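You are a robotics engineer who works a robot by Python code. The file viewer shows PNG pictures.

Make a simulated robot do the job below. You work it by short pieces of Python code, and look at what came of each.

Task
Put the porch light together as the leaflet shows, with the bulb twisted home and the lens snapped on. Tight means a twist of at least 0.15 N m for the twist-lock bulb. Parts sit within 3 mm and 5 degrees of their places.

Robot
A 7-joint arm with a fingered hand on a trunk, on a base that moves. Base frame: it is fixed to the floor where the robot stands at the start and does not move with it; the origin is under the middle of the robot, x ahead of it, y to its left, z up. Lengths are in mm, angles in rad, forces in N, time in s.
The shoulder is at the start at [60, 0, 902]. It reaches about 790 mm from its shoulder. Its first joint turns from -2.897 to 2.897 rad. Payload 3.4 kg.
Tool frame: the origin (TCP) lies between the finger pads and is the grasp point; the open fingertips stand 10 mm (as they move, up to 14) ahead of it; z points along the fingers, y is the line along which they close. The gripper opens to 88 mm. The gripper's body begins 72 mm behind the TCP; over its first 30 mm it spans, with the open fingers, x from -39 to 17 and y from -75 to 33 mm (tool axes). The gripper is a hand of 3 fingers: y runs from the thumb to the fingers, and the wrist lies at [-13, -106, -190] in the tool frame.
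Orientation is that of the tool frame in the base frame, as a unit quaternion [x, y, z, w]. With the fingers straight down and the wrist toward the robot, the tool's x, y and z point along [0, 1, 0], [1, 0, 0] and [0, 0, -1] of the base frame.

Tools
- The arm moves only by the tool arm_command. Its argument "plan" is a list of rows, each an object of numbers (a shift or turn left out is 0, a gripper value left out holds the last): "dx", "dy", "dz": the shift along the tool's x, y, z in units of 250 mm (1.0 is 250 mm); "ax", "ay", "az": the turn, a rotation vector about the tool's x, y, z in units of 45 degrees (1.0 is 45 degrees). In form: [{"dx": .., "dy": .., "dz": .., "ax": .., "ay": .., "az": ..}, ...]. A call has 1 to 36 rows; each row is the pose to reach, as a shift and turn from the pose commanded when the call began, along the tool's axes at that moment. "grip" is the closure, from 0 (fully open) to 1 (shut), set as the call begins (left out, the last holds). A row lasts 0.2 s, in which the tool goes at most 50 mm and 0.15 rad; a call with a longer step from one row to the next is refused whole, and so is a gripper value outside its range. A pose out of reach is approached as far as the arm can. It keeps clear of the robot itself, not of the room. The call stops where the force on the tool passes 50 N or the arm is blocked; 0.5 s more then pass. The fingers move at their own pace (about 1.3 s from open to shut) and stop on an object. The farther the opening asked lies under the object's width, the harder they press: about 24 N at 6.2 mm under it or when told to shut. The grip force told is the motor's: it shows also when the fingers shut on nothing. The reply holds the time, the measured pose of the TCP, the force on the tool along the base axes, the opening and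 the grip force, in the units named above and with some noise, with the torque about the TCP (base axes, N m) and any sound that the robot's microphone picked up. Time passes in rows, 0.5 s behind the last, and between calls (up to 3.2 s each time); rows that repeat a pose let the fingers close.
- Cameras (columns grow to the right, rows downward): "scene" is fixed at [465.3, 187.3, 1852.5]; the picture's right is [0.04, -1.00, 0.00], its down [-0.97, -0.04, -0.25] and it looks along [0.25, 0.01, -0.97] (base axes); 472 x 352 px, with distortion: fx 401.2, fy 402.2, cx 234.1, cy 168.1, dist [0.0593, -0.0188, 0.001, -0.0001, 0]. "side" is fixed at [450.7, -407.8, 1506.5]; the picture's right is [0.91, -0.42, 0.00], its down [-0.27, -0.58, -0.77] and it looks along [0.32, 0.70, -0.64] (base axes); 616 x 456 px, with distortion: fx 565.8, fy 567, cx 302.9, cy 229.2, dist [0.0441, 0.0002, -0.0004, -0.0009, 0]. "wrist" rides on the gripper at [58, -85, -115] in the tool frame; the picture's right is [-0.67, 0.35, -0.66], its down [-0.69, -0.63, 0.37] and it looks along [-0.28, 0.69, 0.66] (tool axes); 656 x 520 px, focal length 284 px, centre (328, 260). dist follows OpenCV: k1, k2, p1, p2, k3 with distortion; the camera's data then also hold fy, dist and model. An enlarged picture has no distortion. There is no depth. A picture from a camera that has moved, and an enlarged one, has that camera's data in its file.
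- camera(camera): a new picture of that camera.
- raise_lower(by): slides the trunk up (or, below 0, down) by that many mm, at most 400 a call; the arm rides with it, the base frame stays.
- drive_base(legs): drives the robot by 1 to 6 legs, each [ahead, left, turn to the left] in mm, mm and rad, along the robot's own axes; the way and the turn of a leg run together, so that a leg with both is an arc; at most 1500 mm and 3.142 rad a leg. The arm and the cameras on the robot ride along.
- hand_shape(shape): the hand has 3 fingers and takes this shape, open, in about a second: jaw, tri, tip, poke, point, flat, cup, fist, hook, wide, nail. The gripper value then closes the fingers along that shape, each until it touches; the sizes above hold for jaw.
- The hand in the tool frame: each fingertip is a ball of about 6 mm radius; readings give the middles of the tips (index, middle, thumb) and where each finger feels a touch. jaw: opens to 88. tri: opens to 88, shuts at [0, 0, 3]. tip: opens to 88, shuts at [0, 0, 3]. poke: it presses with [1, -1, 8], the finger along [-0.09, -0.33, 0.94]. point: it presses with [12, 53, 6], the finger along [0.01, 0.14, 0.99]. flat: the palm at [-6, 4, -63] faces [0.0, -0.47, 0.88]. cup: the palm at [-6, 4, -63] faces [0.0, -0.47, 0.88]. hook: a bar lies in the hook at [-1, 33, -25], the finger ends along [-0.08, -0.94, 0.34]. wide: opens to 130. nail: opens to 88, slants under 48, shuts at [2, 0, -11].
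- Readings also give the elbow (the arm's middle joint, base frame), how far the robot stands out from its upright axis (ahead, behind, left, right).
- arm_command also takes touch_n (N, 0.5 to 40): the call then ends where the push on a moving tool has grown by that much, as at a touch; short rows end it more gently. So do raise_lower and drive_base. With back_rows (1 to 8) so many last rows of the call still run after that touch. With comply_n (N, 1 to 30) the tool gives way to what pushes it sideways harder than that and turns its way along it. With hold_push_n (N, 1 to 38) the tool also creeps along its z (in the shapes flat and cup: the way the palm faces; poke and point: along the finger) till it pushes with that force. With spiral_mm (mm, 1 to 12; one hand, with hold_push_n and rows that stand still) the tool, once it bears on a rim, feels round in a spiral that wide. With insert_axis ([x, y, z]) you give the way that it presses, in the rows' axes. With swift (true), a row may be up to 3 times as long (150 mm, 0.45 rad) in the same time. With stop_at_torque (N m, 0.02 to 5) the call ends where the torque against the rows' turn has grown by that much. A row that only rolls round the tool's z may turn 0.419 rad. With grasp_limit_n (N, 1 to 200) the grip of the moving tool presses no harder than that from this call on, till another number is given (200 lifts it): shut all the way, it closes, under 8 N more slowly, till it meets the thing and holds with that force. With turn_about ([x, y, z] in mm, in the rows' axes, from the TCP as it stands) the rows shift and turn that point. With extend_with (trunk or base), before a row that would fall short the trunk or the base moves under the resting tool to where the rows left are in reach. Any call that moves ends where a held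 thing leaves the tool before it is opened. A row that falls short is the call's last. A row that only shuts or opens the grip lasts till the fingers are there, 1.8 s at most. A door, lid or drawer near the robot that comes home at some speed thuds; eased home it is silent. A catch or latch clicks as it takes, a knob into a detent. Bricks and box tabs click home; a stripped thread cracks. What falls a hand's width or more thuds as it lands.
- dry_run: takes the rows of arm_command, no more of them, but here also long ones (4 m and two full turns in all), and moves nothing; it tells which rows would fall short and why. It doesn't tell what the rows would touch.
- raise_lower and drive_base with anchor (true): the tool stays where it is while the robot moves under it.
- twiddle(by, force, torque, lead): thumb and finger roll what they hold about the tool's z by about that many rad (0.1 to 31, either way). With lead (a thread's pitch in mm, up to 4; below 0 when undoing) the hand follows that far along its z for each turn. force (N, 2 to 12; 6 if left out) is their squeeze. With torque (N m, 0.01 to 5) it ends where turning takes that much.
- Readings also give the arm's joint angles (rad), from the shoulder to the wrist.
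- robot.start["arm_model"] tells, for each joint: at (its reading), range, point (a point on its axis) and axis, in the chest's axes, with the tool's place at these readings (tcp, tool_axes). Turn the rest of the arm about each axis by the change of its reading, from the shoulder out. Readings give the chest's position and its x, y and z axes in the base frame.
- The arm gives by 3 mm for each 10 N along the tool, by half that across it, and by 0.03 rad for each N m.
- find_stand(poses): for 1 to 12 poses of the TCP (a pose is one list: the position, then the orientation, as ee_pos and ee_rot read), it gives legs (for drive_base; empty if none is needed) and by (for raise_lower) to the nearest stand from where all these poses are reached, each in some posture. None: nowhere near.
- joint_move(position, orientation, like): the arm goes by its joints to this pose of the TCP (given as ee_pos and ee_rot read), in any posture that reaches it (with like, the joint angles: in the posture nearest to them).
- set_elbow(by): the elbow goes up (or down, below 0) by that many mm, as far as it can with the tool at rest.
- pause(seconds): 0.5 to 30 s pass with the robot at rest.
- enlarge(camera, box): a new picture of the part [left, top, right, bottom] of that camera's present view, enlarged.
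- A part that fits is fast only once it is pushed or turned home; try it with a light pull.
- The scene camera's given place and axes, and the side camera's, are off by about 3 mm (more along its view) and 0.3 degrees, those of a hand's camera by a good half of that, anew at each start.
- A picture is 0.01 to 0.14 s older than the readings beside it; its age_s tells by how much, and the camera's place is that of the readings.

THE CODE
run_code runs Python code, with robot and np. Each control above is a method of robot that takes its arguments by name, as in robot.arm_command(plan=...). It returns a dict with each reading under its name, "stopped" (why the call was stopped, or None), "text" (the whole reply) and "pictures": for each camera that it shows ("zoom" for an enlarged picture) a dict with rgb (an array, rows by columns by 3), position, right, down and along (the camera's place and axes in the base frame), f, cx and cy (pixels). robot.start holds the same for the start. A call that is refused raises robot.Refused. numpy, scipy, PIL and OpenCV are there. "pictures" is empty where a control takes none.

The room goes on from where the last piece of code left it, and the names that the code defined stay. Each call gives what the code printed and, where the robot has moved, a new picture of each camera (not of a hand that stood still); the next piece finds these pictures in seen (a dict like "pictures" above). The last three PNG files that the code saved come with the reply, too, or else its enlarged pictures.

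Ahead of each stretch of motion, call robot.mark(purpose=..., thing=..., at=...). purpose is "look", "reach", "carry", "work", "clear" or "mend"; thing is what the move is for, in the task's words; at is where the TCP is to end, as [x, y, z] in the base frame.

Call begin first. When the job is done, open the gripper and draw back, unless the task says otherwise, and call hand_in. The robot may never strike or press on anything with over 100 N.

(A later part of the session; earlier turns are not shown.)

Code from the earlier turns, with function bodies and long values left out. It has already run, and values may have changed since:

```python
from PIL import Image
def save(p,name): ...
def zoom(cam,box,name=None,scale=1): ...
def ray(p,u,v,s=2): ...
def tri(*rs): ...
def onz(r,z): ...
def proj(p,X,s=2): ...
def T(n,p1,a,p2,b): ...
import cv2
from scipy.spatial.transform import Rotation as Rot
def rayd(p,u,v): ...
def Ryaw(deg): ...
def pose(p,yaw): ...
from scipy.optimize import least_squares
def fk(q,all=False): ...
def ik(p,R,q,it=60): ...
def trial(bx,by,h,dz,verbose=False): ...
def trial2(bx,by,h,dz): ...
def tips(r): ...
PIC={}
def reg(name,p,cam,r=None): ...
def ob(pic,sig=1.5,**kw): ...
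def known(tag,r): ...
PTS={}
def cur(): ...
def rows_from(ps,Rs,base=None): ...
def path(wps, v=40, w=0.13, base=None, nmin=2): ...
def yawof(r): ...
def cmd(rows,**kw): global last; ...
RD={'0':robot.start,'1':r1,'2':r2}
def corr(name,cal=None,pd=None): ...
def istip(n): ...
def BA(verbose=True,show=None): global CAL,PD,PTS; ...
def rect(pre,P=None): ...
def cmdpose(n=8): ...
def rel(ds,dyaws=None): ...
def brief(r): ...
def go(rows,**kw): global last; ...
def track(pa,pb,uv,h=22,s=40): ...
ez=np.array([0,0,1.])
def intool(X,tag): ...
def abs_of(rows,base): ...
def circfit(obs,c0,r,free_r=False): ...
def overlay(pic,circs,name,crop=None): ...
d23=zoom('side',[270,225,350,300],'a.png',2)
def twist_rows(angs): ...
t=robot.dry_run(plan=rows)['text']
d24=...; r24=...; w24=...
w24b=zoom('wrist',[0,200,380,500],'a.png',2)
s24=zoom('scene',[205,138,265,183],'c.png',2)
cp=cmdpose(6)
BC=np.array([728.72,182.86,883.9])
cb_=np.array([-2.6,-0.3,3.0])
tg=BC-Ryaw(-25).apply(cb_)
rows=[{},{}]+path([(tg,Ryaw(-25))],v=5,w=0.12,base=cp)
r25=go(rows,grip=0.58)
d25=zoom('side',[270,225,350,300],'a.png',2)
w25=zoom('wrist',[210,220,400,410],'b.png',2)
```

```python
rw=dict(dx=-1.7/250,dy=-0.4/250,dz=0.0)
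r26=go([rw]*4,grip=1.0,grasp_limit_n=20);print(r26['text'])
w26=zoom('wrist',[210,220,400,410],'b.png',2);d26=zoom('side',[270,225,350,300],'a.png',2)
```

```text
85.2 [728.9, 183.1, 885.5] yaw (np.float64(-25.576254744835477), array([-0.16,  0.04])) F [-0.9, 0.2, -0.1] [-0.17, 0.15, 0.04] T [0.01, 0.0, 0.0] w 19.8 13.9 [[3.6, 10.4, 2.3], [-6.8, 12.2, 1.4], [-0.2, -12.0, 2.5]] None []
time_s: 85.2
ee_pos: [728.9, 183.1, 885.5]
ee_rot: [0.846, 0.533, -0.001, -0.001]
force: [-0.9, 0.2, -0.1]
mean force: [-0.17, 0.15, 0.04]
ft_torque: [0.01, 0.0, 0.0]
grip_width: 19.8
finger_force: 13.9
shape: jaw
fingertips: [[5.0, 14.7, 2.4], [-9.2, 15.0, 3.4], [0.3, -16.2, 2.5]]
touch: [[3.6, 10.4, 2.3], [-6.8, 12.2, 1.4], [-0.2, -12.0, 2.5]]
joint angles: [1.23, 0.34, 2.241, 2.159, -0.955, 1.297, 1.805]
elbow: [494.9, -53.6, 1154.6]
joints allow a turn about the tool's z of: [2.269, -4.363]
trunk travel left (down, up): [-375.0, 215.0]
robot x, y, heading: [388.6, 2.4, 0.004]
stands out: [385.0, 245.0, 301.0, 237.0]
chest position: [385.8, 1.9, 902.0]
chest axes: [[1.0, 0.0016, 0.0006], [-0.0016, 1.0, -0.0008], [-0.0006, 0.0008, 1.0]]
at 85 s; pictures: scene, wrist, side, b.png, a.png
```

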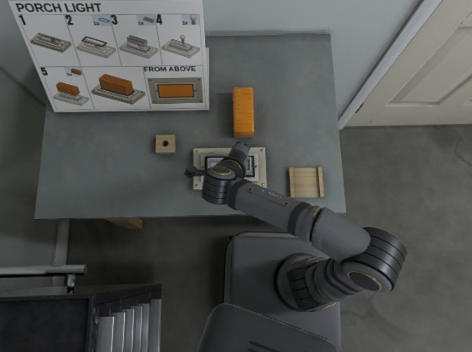

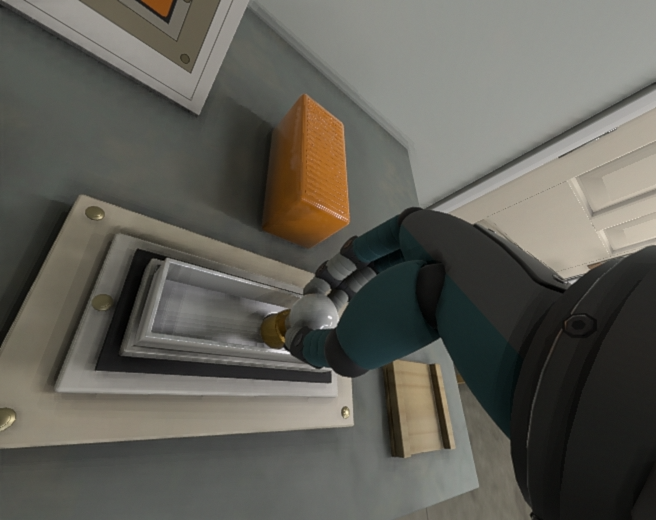

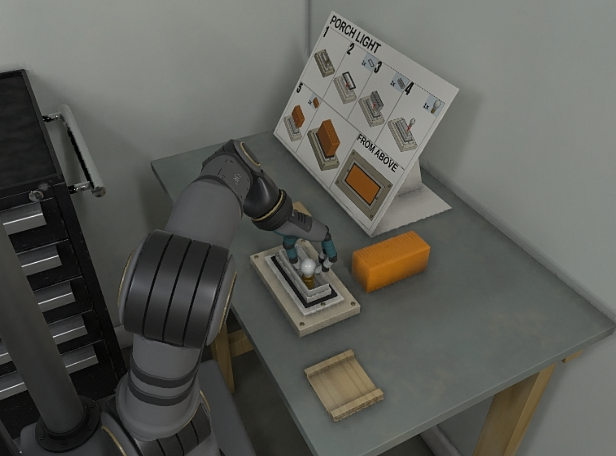

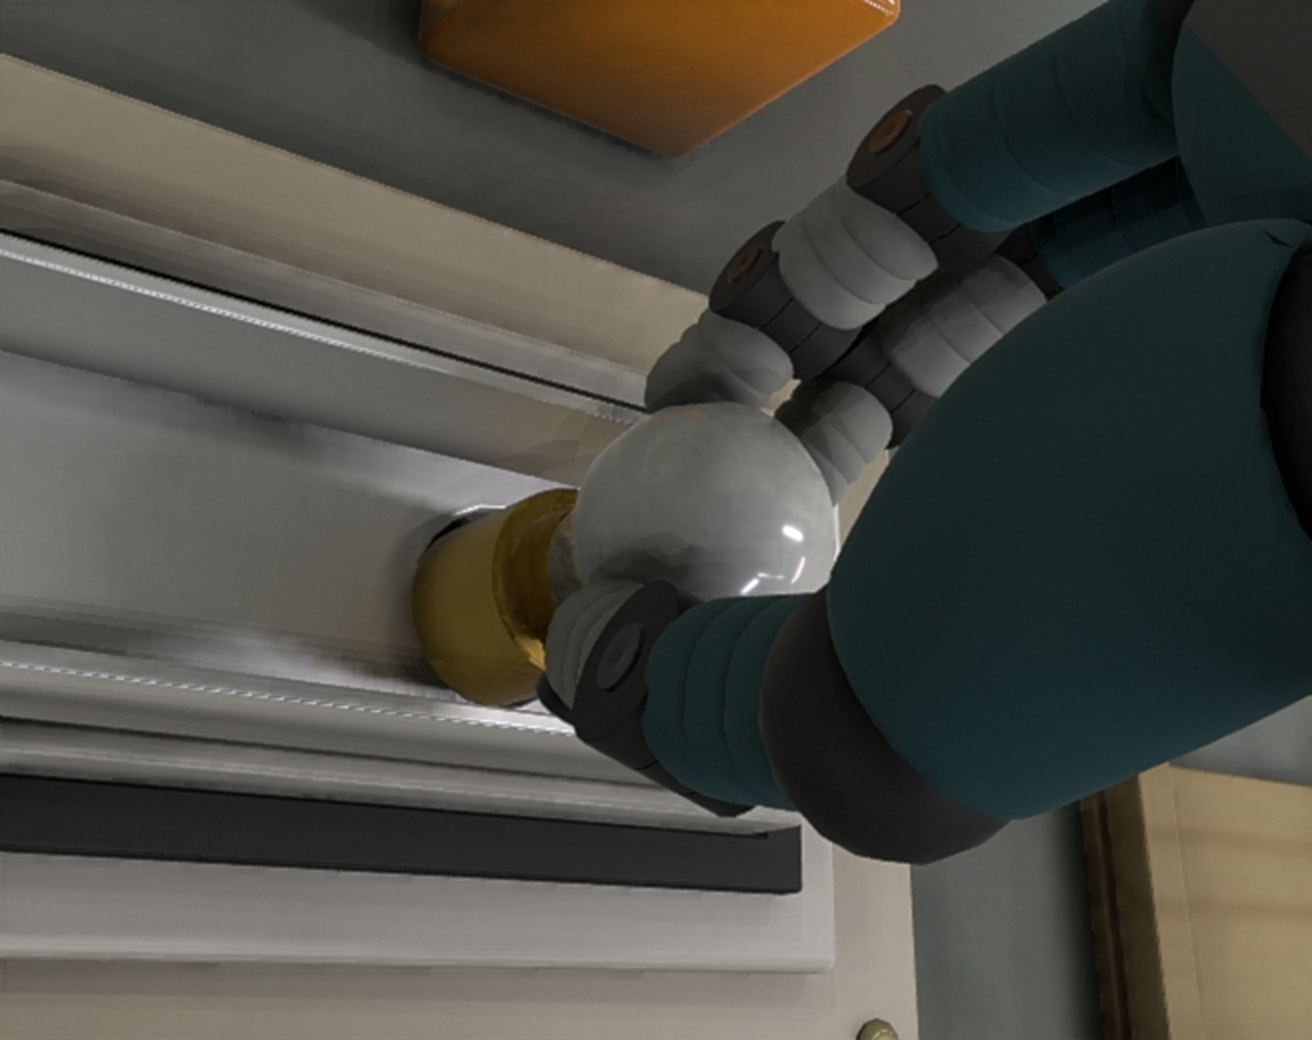

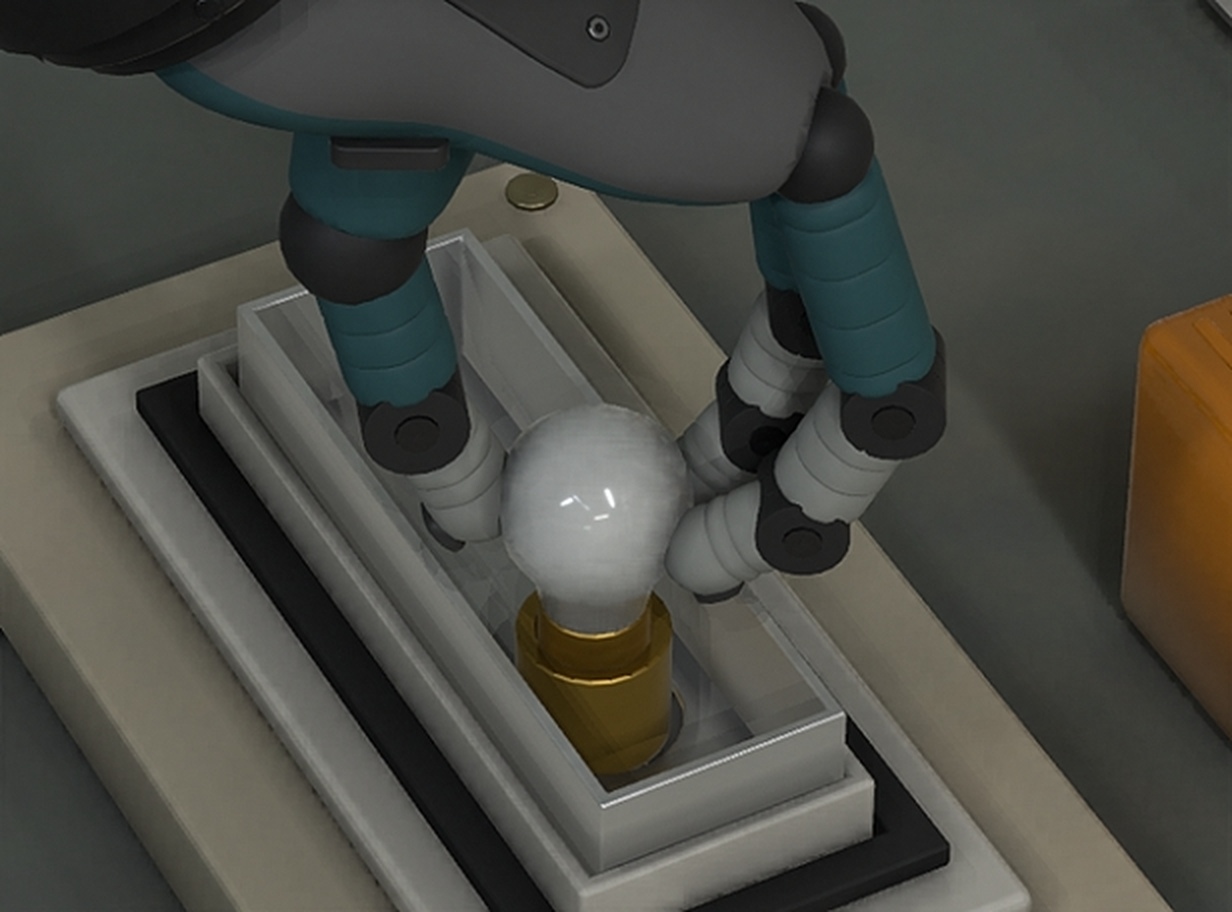

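```python
cb_=np.array([-2.2,0.2,2.2])
robot.mark(purpose='work',thing='bulb',at=[730,184,886])
rows=twist_rows(np.arange(1,15)*0.04)
r27=go(rows,stop_at_torque=0.2);print(r27['text'])
w27=zoom('wrist',[210,220,400,410],'b.png',2);d27=zoom('side',[270,225,350,300],'a.png',2)
```

```text
89.2 [729.2, 183.5, 886.5] yaw (np.float64(-47.077911823958694), array([-0.11, -0.04])) F [-2.0, 0.0, 0.3] None T [-0.01, 0.01, 0.17] w 16.5 20.0 [[5.0, 10.5, 1.9], [-8.1, 11.1, 4.0], [-0.6, -11.7, 1.9]] stopped in row 12: the torque grew by the amount asked; the commanded pose is now the measured one []
time_s: 89.2
ee_pos: [729.2, 183.5, 886.5]
ee_rot: [0.931, 0.366, -0.001, 0.0]
force: [-2.0, 0.0, 0.3]
ft_torque: [-0.01, 0.01, 0.17]
grip_width: 16.5
finger_force: 20.0
shape: jaw
fingertips: [[6.7, 12.9, 3.7], [-9.2, 15.0, 3.4], [-0.9, -16.2, 1.7]]
touch: [[5.0, 10.5, 1.9], [-8.1, 11.1, 4.0], [-0.6, -11.7, 1.9]]
joint angles: [1.194, 0.087, 2.124, 2.009, -0.721, 1.382, 1.976]
elbow: [474.1, 5.5, 1162.8]
joints allow a turn about the tool's z of: [1.92, -4.712]
trunk travel left (down, up): [-375.0, 215.0]
robot x, y, heading: [388.6, 2.4, 0.004]
stands out: [379.0, 245.0, 317.0, 237.0]
chest position: [385.5, 1.9, 902.1]
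chest axes: [[1.0, 0.0015, 0.0009], [-0.0015, 1.0, -0.0008], [-0.0009, 0.0008, 1.0]]
stopped in row 12: the torque grew by the amount asked; the commanded pose is now the measured one
at 89 s; pictures: scene, wrist, side, b.png, a.png
```

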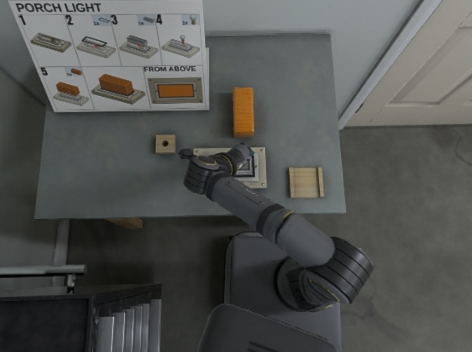

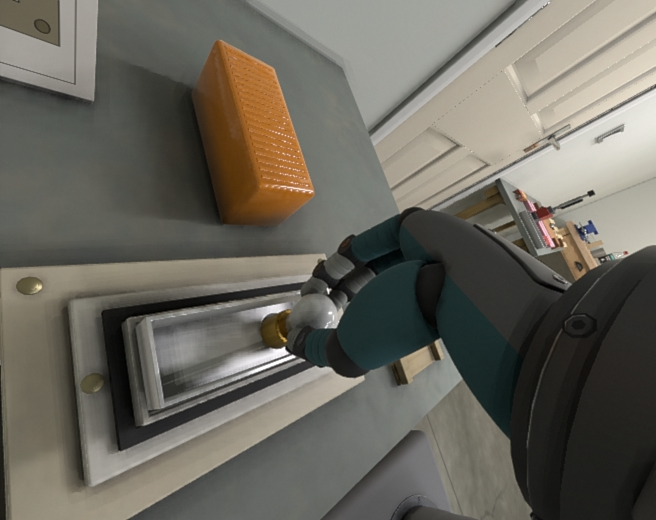

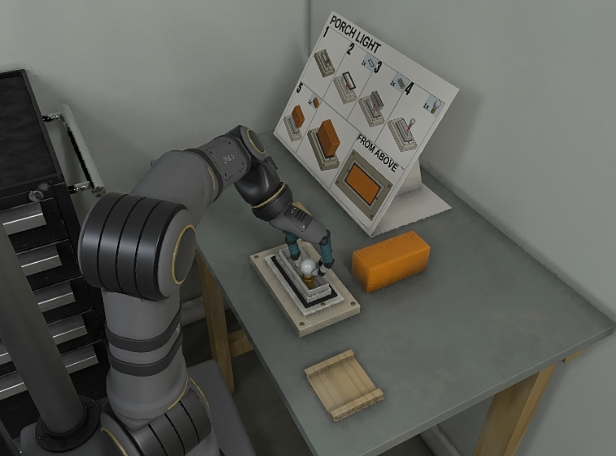

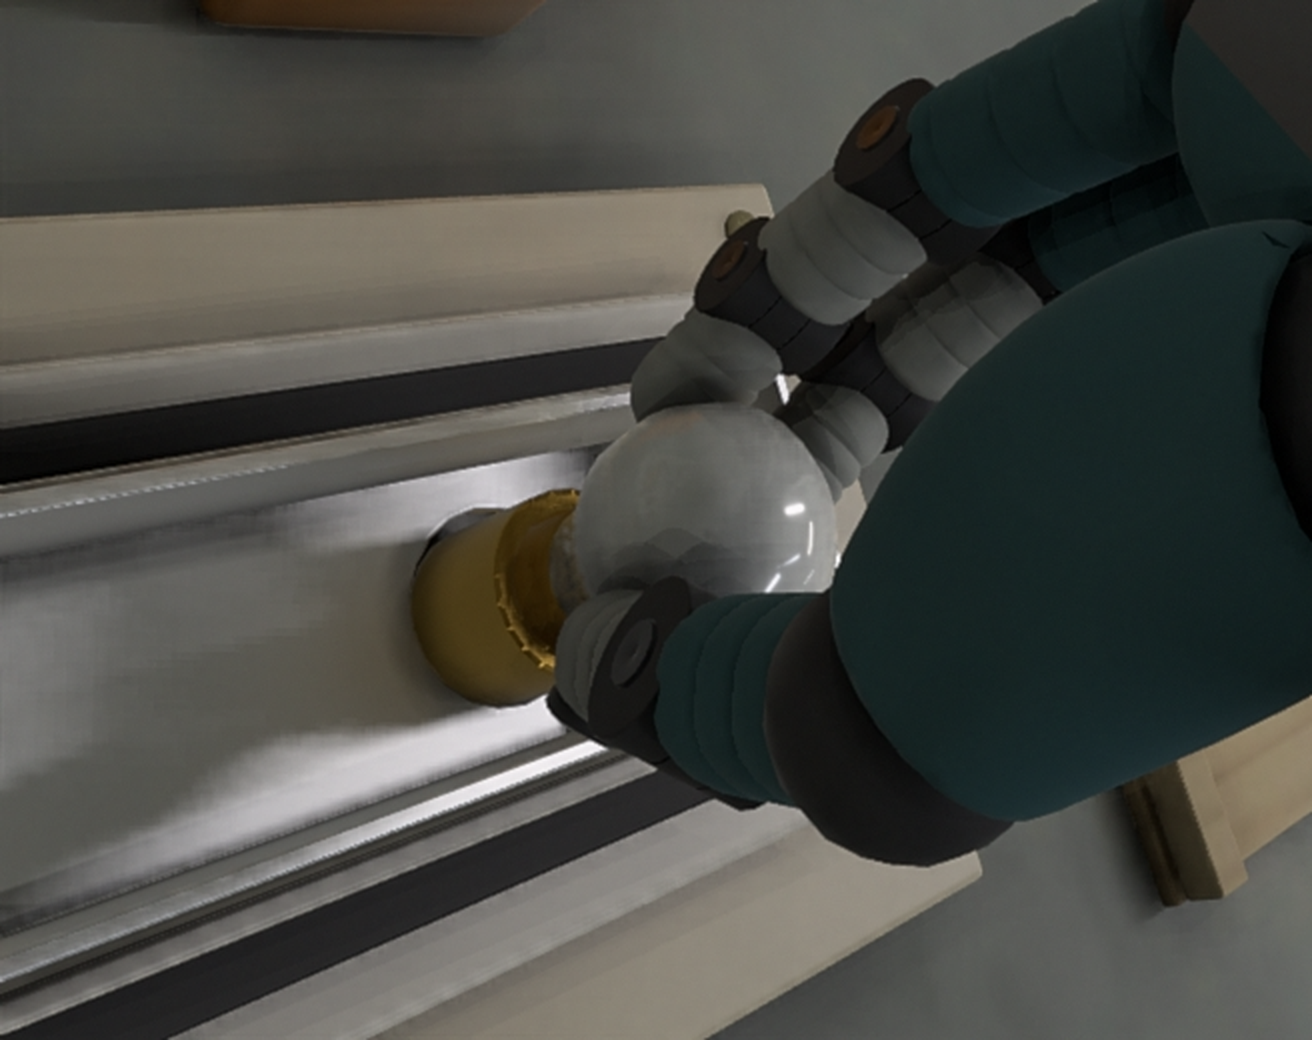

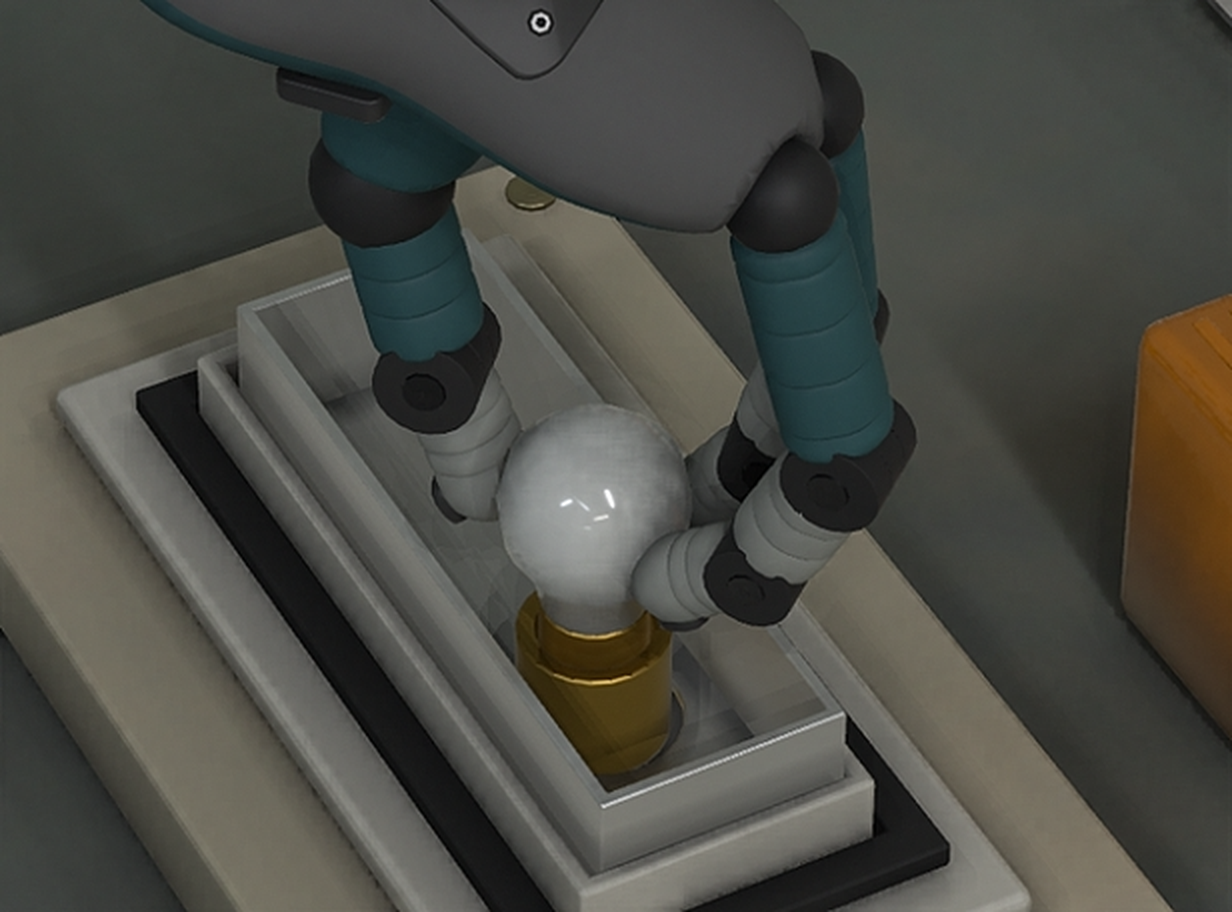

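```python
rows=twist_rows(np.arange(1,7)*0.025)
r28=go(rows,stop_at_torque=0.08);print(r28['text'])
d28=zoom('side',[270,225,350,300],'a.png',2)
```

```text
91.3 [734.2, 180.3, 886.7] yaw (np.float64(-55.92179116040277), array([0.47, 0.02])) F [12.5, -5.3, -1.0] None T [-0.01, -0.05, 0.07] w 5.1 20.8 [None, [-9.1, 7.5, 3.7], None] None []
time_s: 91.3
ee_pos: [734.2, 180.3, 886.7]
ee_rot: [0.956, 0.293, 0.004, 0.001]
force: [12.5, -5.3, -1.0]
ft_torque: [-0.01, -0.05, 0.07]
grip_width: 5.1
finger_force: 20.8
shape: jaw
fingertips: [[7.6, 6.9, 3.3], [-10.0, 10.2, 3.6], [12.5, 4.1, -3.7]]
touch: [-, [-9.1, 7.5, 3.7], -]
joint angles: [1.208, -0.026, 2.075, 1.944, -0.611, 1.412, 2.014]
elbow: [465.6, 33.4, 1161.8]
joints allow a turn about the tool's z of: [1.745, -4.887]
trunk travel left (down, up): [-375.0, 215.0]
robot x, y, heading: [388.6, 2.3, 0.004]
stands out: [381.0, 245.0, 319.0, 237.0]
chest position: [388.7, 1.3, 901.7]
chest axes: [[1.0, 0.0015, -0.0009], [-0.0015, 1.0, -0.0002], [0.0009, 0.0002, 1.0]]
at 91 s; pictures: scene, wrist, side, a.png
```

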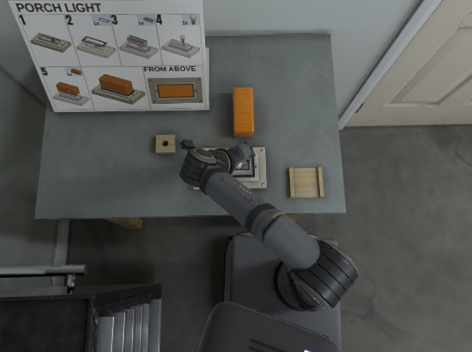

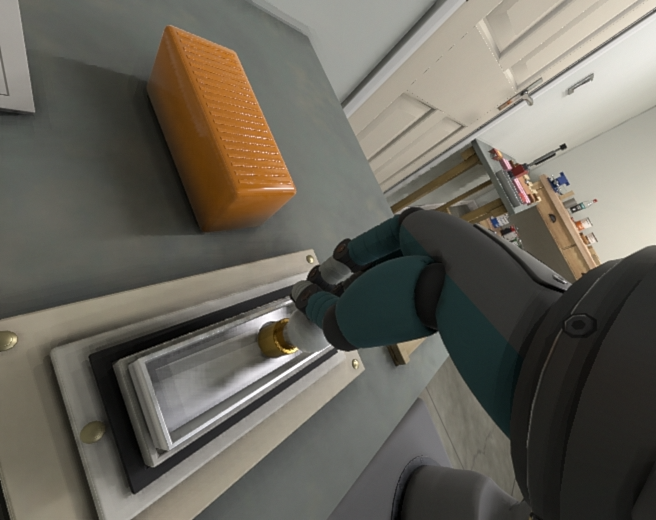

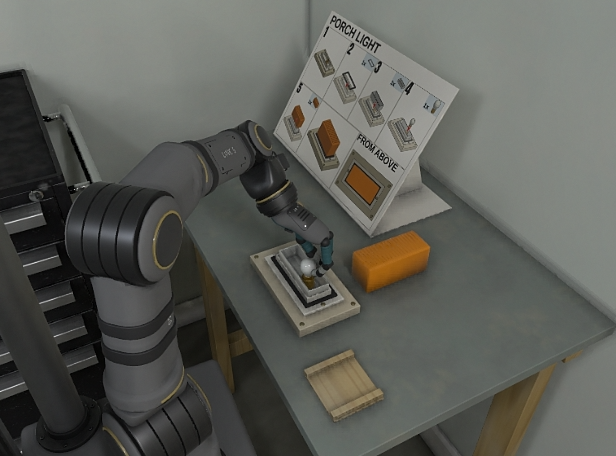

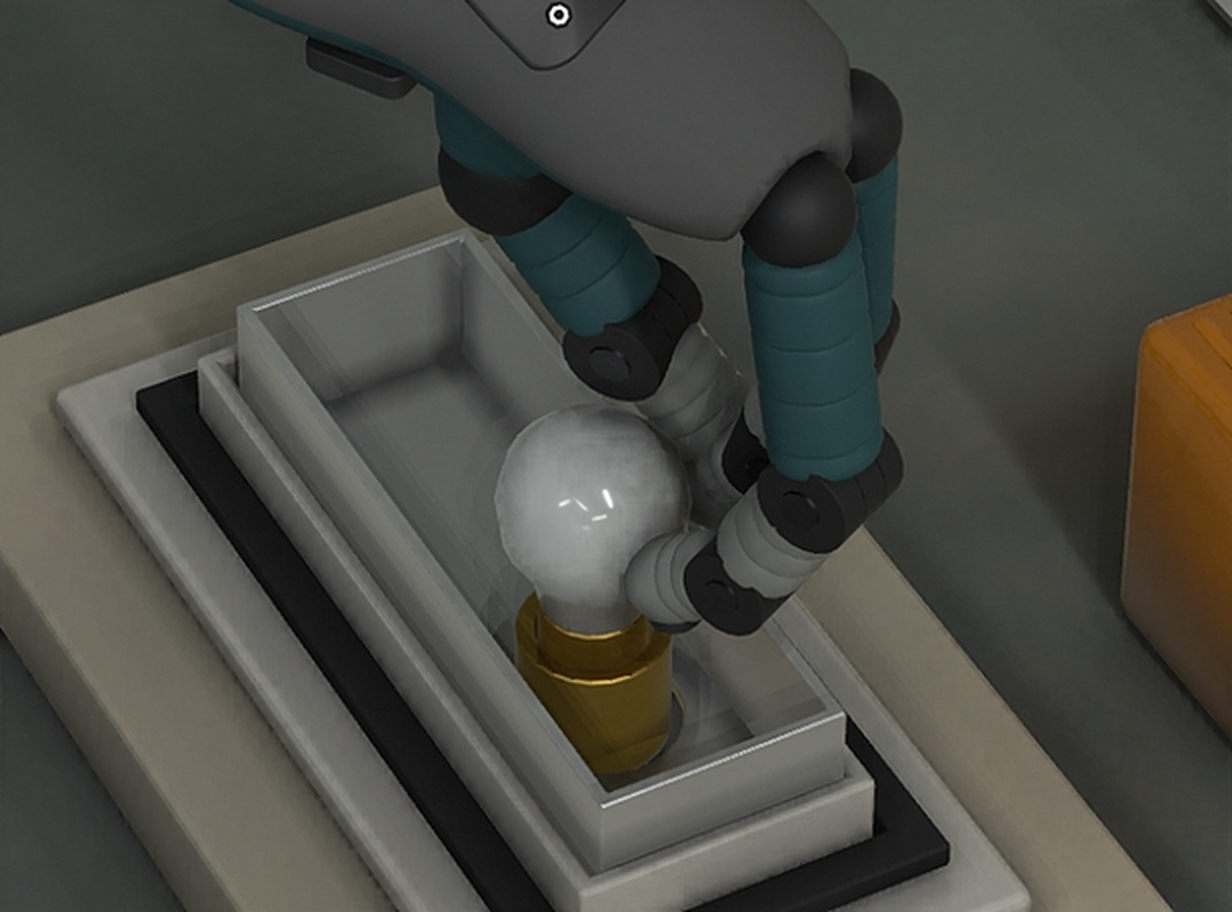

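```python
ims=[('23',d23),('24',d24),('25',d25),('26',d26),('27',d27),('28',d28)]
tiles=[]
for n,p in ims:
    I=np.asarray(p['rgb']).astype('uint8');tiles.append(cv2.resize(I[195:350,240:355],None,fx=3.5,fy=3.5,interpolation=cv2.INTER_CUBIC))
    g=I.astype(float)
    y=(g[...,0]-g[...,2])  # brass minus blue
    col=y[305:325,290:302].mean(1);d=np.diff(col);i=d.argmax();w=np.clip(d[i-2:i+3],0,None)
    b=g[335:346,290:302,0].mean(1);j=b.argmax();w2=b[j-1:j+2]-b.min()
    t=g[195:210,296:304,:].mean((1,2));dt=np.diff(t);k=dt.argmax();w3=np.clip(dt[max(0,k-2):k+3],0,None)
    print(n,'cap edge',round(305+(np.arange(i-2,i+3)*w).sum()/w.sum(),2),'socket',round(335+(np.arange(j-1,j+2)*w2).sum()/w2.sum(),2),'top',round(195+(np.arange(max(0,k-2),max(0,k-2)+len(w3))*w3).sum()/w3.sum(),2))
Image.fromarray(np.vstack([np.hstack(tiles[:3]),np.hstack(tiles[3:])])).save('a.png')
```

```text
23 cap edge 313.58 socket 340.86 top 202.12
24 cap edge 315.95 socket 340.88 top 200.61
25 cap edge 315.85 socket 340.87 top 200.99
26 cap edge 315.85 socket 340.86 top 200.82
27 cap edge 316.1 socket 340.87 top 201.05
28 cap edge 316.12 socket 340.88 top 196.07
at 91 s; pictures: a.png
```

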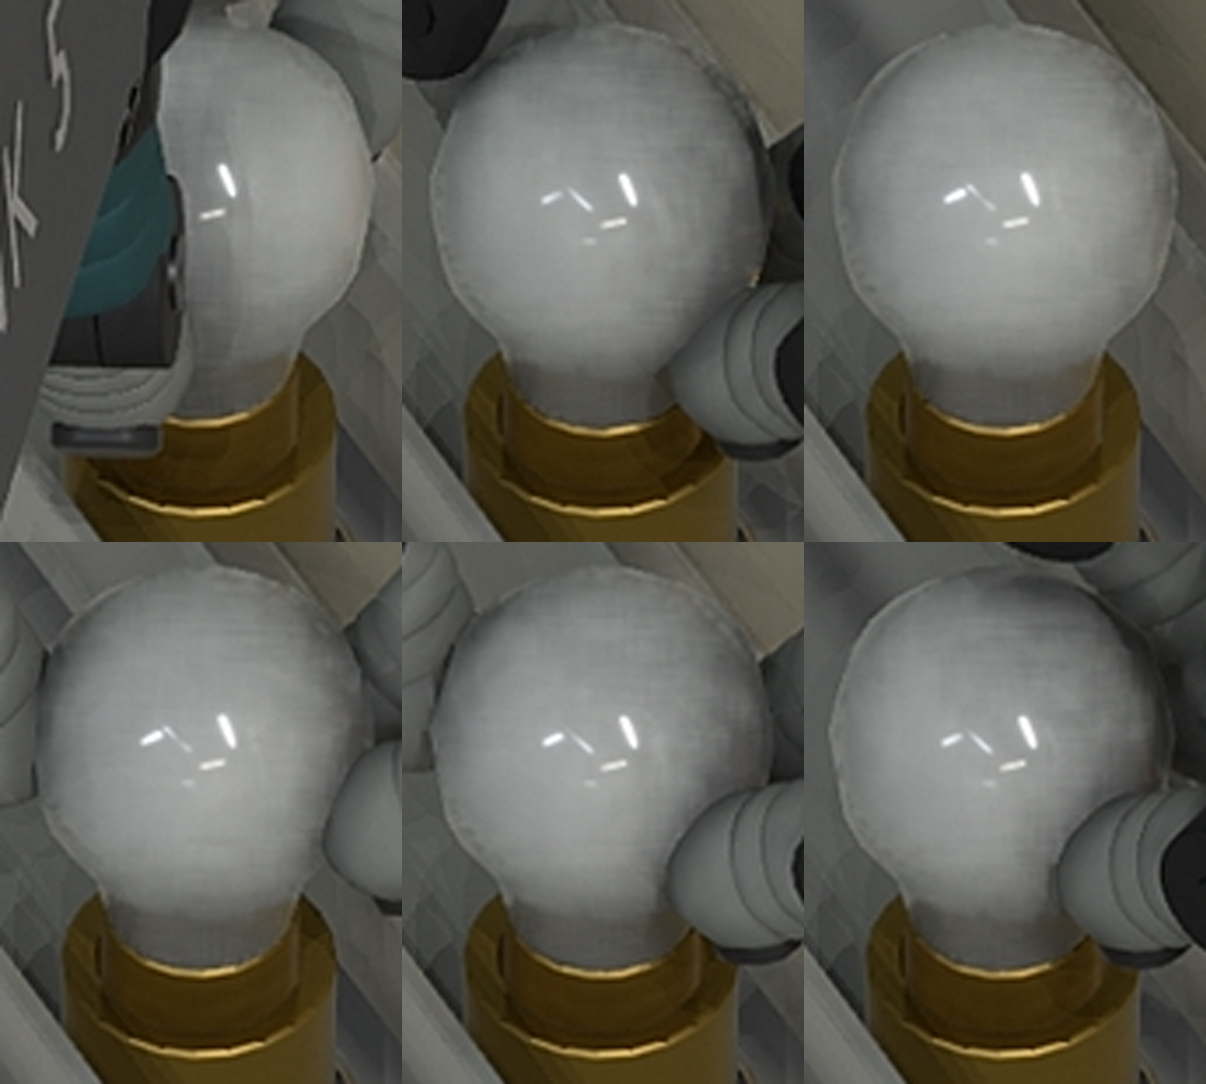

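```python
s_l=zoom('scene',[218,80,272,142],'a.png',2);reg('s_l',s_l,'scene')
d_l=zoom('side',[345,222,440,298],'b.png',2);reg('d_l',d_l,'side')
RD['28']=r28
w_l=zoom('wrist',[130,15,330,245],'c.png',2);reg('w_l',w_l,'wrist','28')
```

```text
at 91 s; pictures: a.png, b.png, c.png
```

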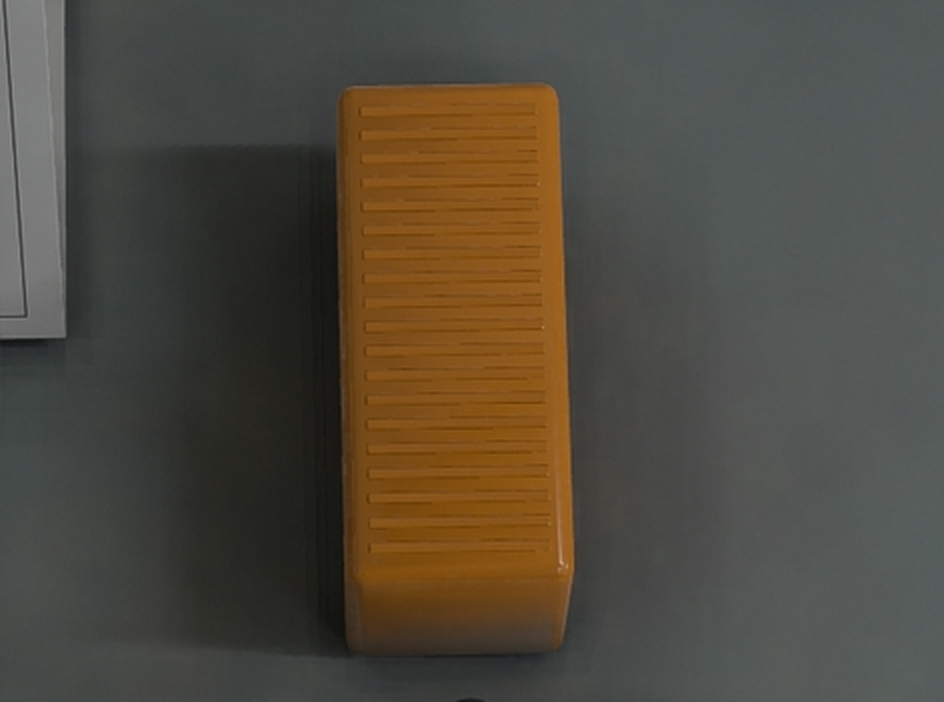

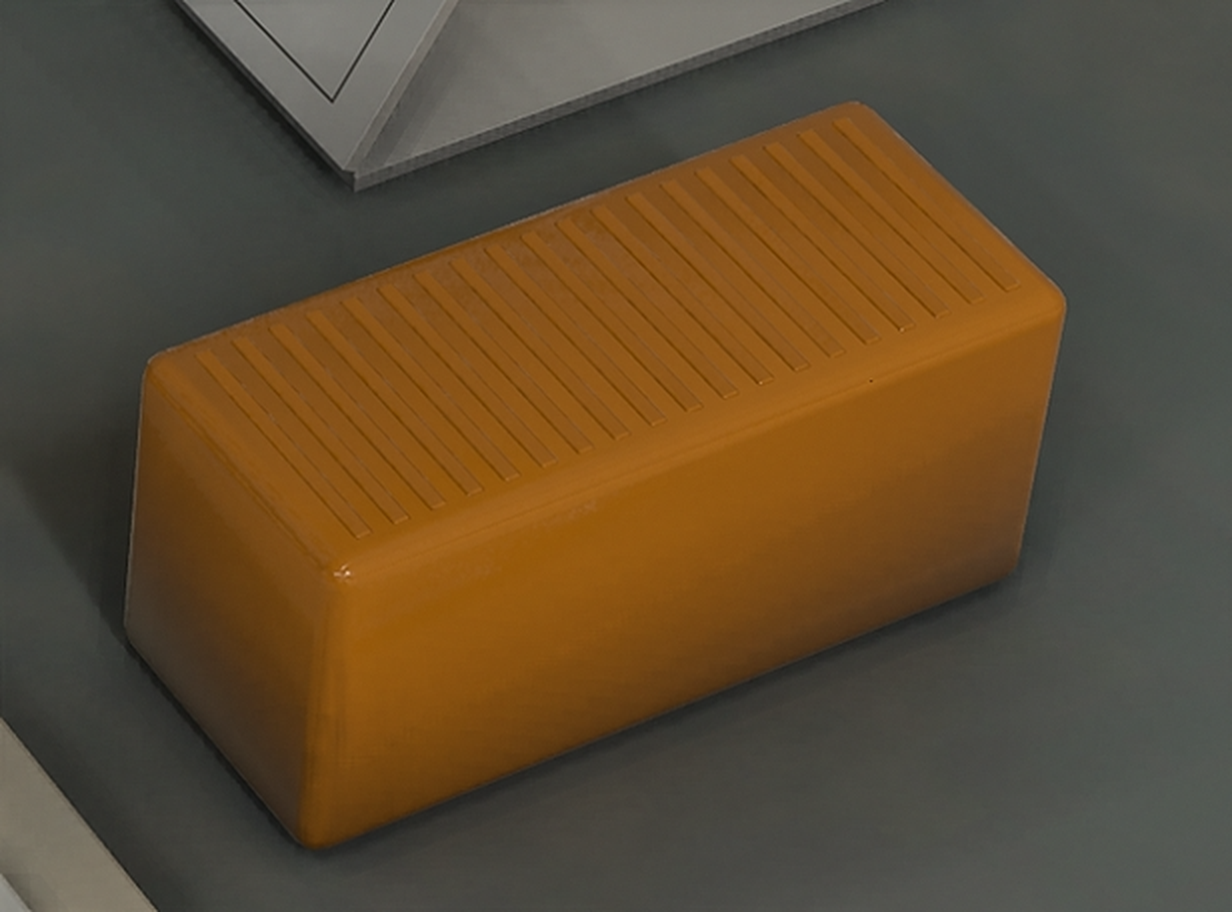

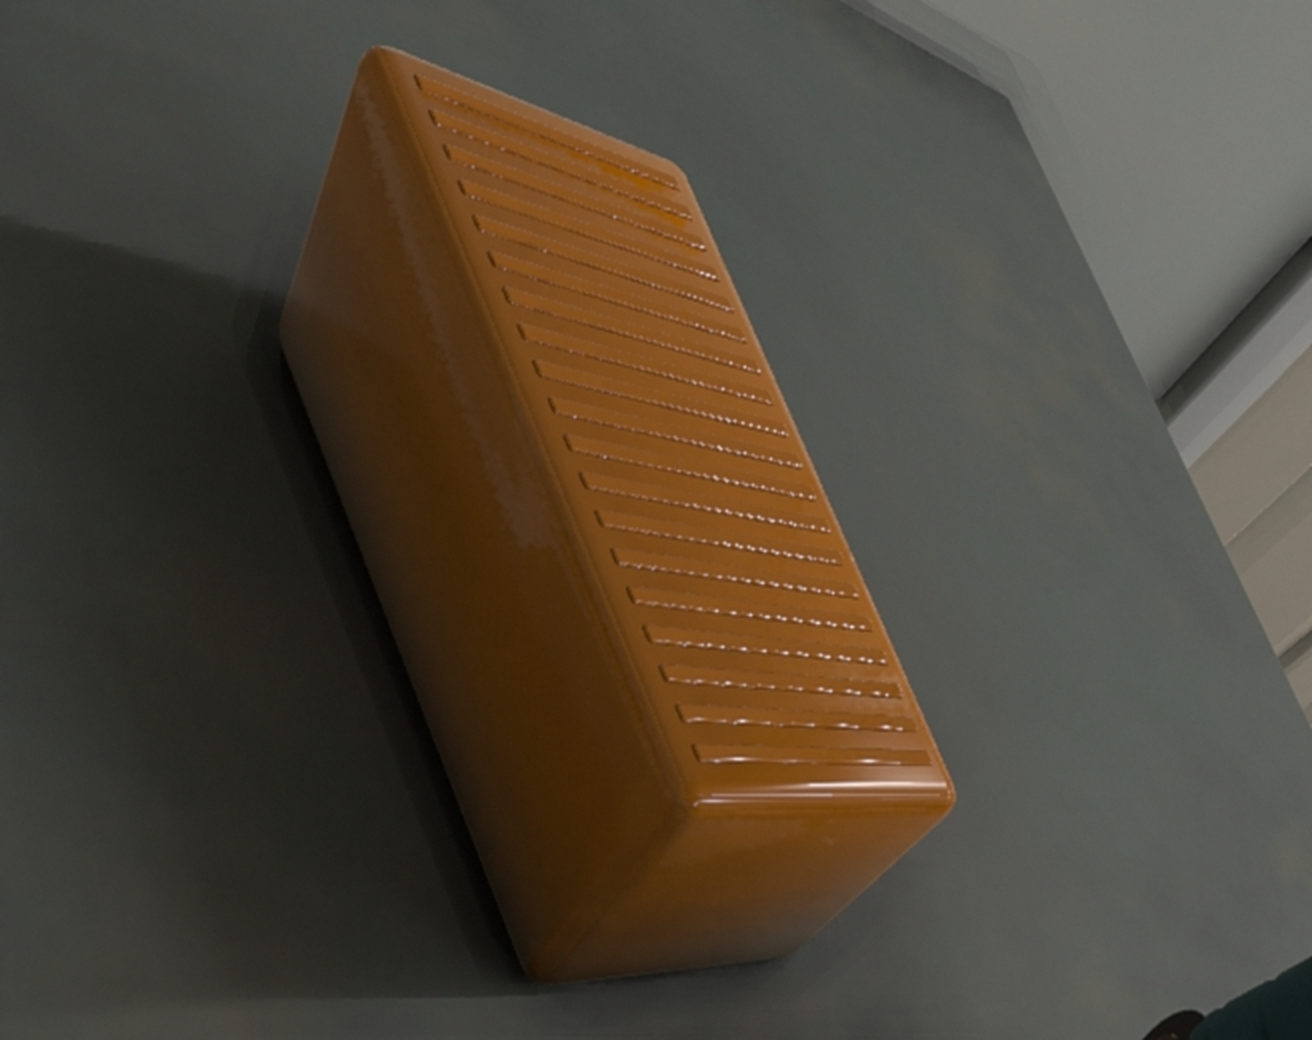

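```python
def lens_edge(pic,n=70,excl=None):
    I=np.asarray(PIC[pic][0]['rgb']).astype(float)
    sat=(I[...,0]-I[...,2])/(I[...,0]+I[...,2]+8)
    sat=cv2.resize(cv2.GaussianBlur(sat,(0,0),0.7),None,fx=2,fy=2,interpolation=cv2.INTER_LINEAR)
    m=(sat>0.27).astype('uint8');m=cv2.morphologyEx(m,cv2.MORPH_OPEN,np.ones((5,5)))
    cs,_=cv2.findContours(m,cv2.RETR_EXTERNAL,cv2.CHAIN_APPROX_NONE);c=max(cs,key=cv2.contourArea)[:,0,:].astype(float)
    c=c[(c[:,0]>3)&(c[:,1]>3)&(c[:,0]<m.shape[1]-4)&(c[:,1]<m.shape[0]-4)]
    if excl is not None: c=c[~excl(c)]
    return c[np.linspace(0,len(c)-1,n).astype(int)]
def box_sil(C,c,R,dims,r):
    V=np.array([[sx,sy,sz] for sx in(-1,1) for sy in(-1,1) for sz in(-1,1)])*(np.array(dims)/2-r)
    V=c+R.apply(V);pts=[]
    for v in V:
        d=v-C['position'];d/=np.linalg.norm(d);a=np.cross(d,C['down']);a/=np.linalg.norm(a);b=np.cross(d,a)
        Q=v+r*(np.outer(np.cos(TH),a)+np.outer(np.sin(TH),b))-C['position'];z=Q@C['along']
        pts.append(np.c_[(C['cx']+C['f']*(Q@C['right'])/z+.5)*2-.5,(C['cy']+C['f']*(Q@C['down'])/z+.5)*2-.5])
    return np.vstack(pts)
TH=np.linspace(0,2*np.pi,24,endpoint=False)
from scipy.spatial import ConvexHull
def sil_res(pics,edges,c,R,dims,r):
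    e=[]
    for p,E in zip(pics,edges):
        h=ConvexHull(box_sil(corr(p),c,R,dims,r)).equations
        e.append((E@h[:,:2].T+h[:,2]).max(1))
    return np.concatenate(e)
pics=['s_l','d_l','w_l'];edges=[lens_edge(p) for p in pics]
f=lambda x: sil_res(pics,edges,x[:3],Rot.from_euler('z',x[3],degrees=True),x[4:7],x[7])
s=least_squares(f,[878,172,848,3,124,52,56,3],loss='soft_l1',diff_step=1e-5,x_scale=1.0);LX=s.x;print(LX,np.sqrt(np.mean(s.fun**2)),'top',LX[2]+LX[6]/2,'bottom',LX[2]-LX[6]/2)
print('ribs',[tri(ray(corr('s_l'),*a),ray(corr('d_l'),*b))[0] for a,b in [((370,548),(203,355)),((549,545),(363,535)),((360,110),(841,120)),((537,107),(1012,286))]])
print('gasket top',tri(ray(corr('s13'),749,468),ray(corr('d13'),597,835))[0],'table',PTS['qNRb'],PTS['qFRb'])
print('leaflet corner',tri(ray(corr('s_l'),66,337),ray(corr('d_l'),357,182))[0])
cp=cmdpose(5)
L=LX[:3];zt=L[2]+LX[6]/2
for yl in (93,-87):
    ps=[(736,184,910),(800,178,925),(L[0],L[1],915),(L[0],L[1],zt-18),(L[0]-20,L[1],945),(728,203,955),(728,203,880)]
    ys=[-56,(yl-56)/2,yl,yl,yl,3,3]
    print(yl,robot.dry_run(plan=rows_from(ps,[Ryaw(y) for y in ys],cp))['text'])
```

```text
[879.93 171.26 847.04   3.13 120.7   51.94  54.84   3.66] 6.398257730927109 top 874.4584879537002 bottom 819.6143453775593
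ribs [array([823.35, 188.92, 874.49]), array([825.51, 148.11, 874.55]), array([931.68, 194.75, 874.72]), array([933.4 , 153.43, 875.45])]
gasket top [702.75 136.06 845.61] table [919.44  -6.44 818.69] [1025.07  -17.7   820.19]
leaflet corner [895.35 264.63 820.81]
commanded [729.75 182.86 885.36] measured [734.2, 180.3, 886.7] rot diff deg [ 0.04  1.34 -0.96]
93 every row is in reach
fingertips at the last pose, as now bent (base frame): [[735.0, 210.0, 877.0], [739.0, 194.0, 876.0], [733.0, 216.0, 883.0]]
-87 every row is in reach
fingertips at the last pose, as now bent (base frame): [[735.0, 210.0, 877.0], [739.0, 194.0, 876.0], [733.0, 216.0, 883.0]]
at 91 s; pictures: scene, wrist, side
```

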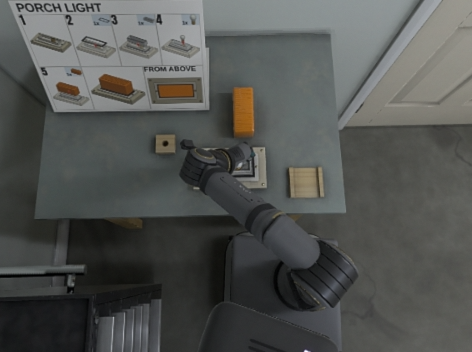

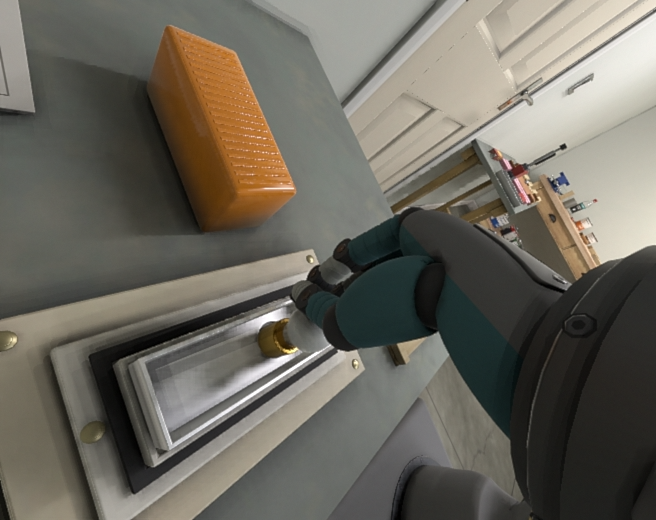

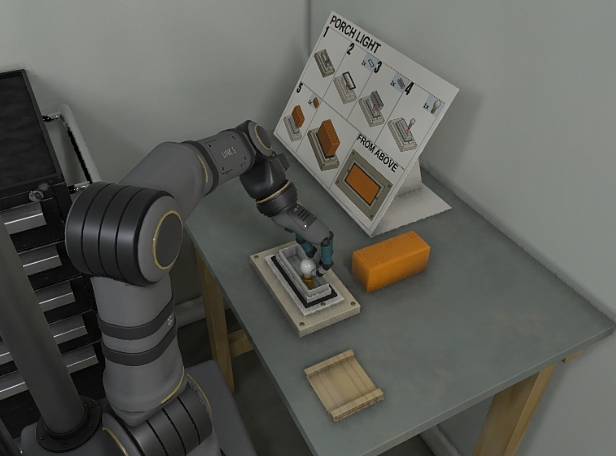

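```python
l4=zoom('scene',[158,25,202,60],'a.png',2); l5=zoom('scene',[50,74,94,108],'b.png',2); l5s=zoom('side',[275,95,325,150],'c.png',2)
```

```text
at 91 s; pictures: a.png, b.png, c.png
```

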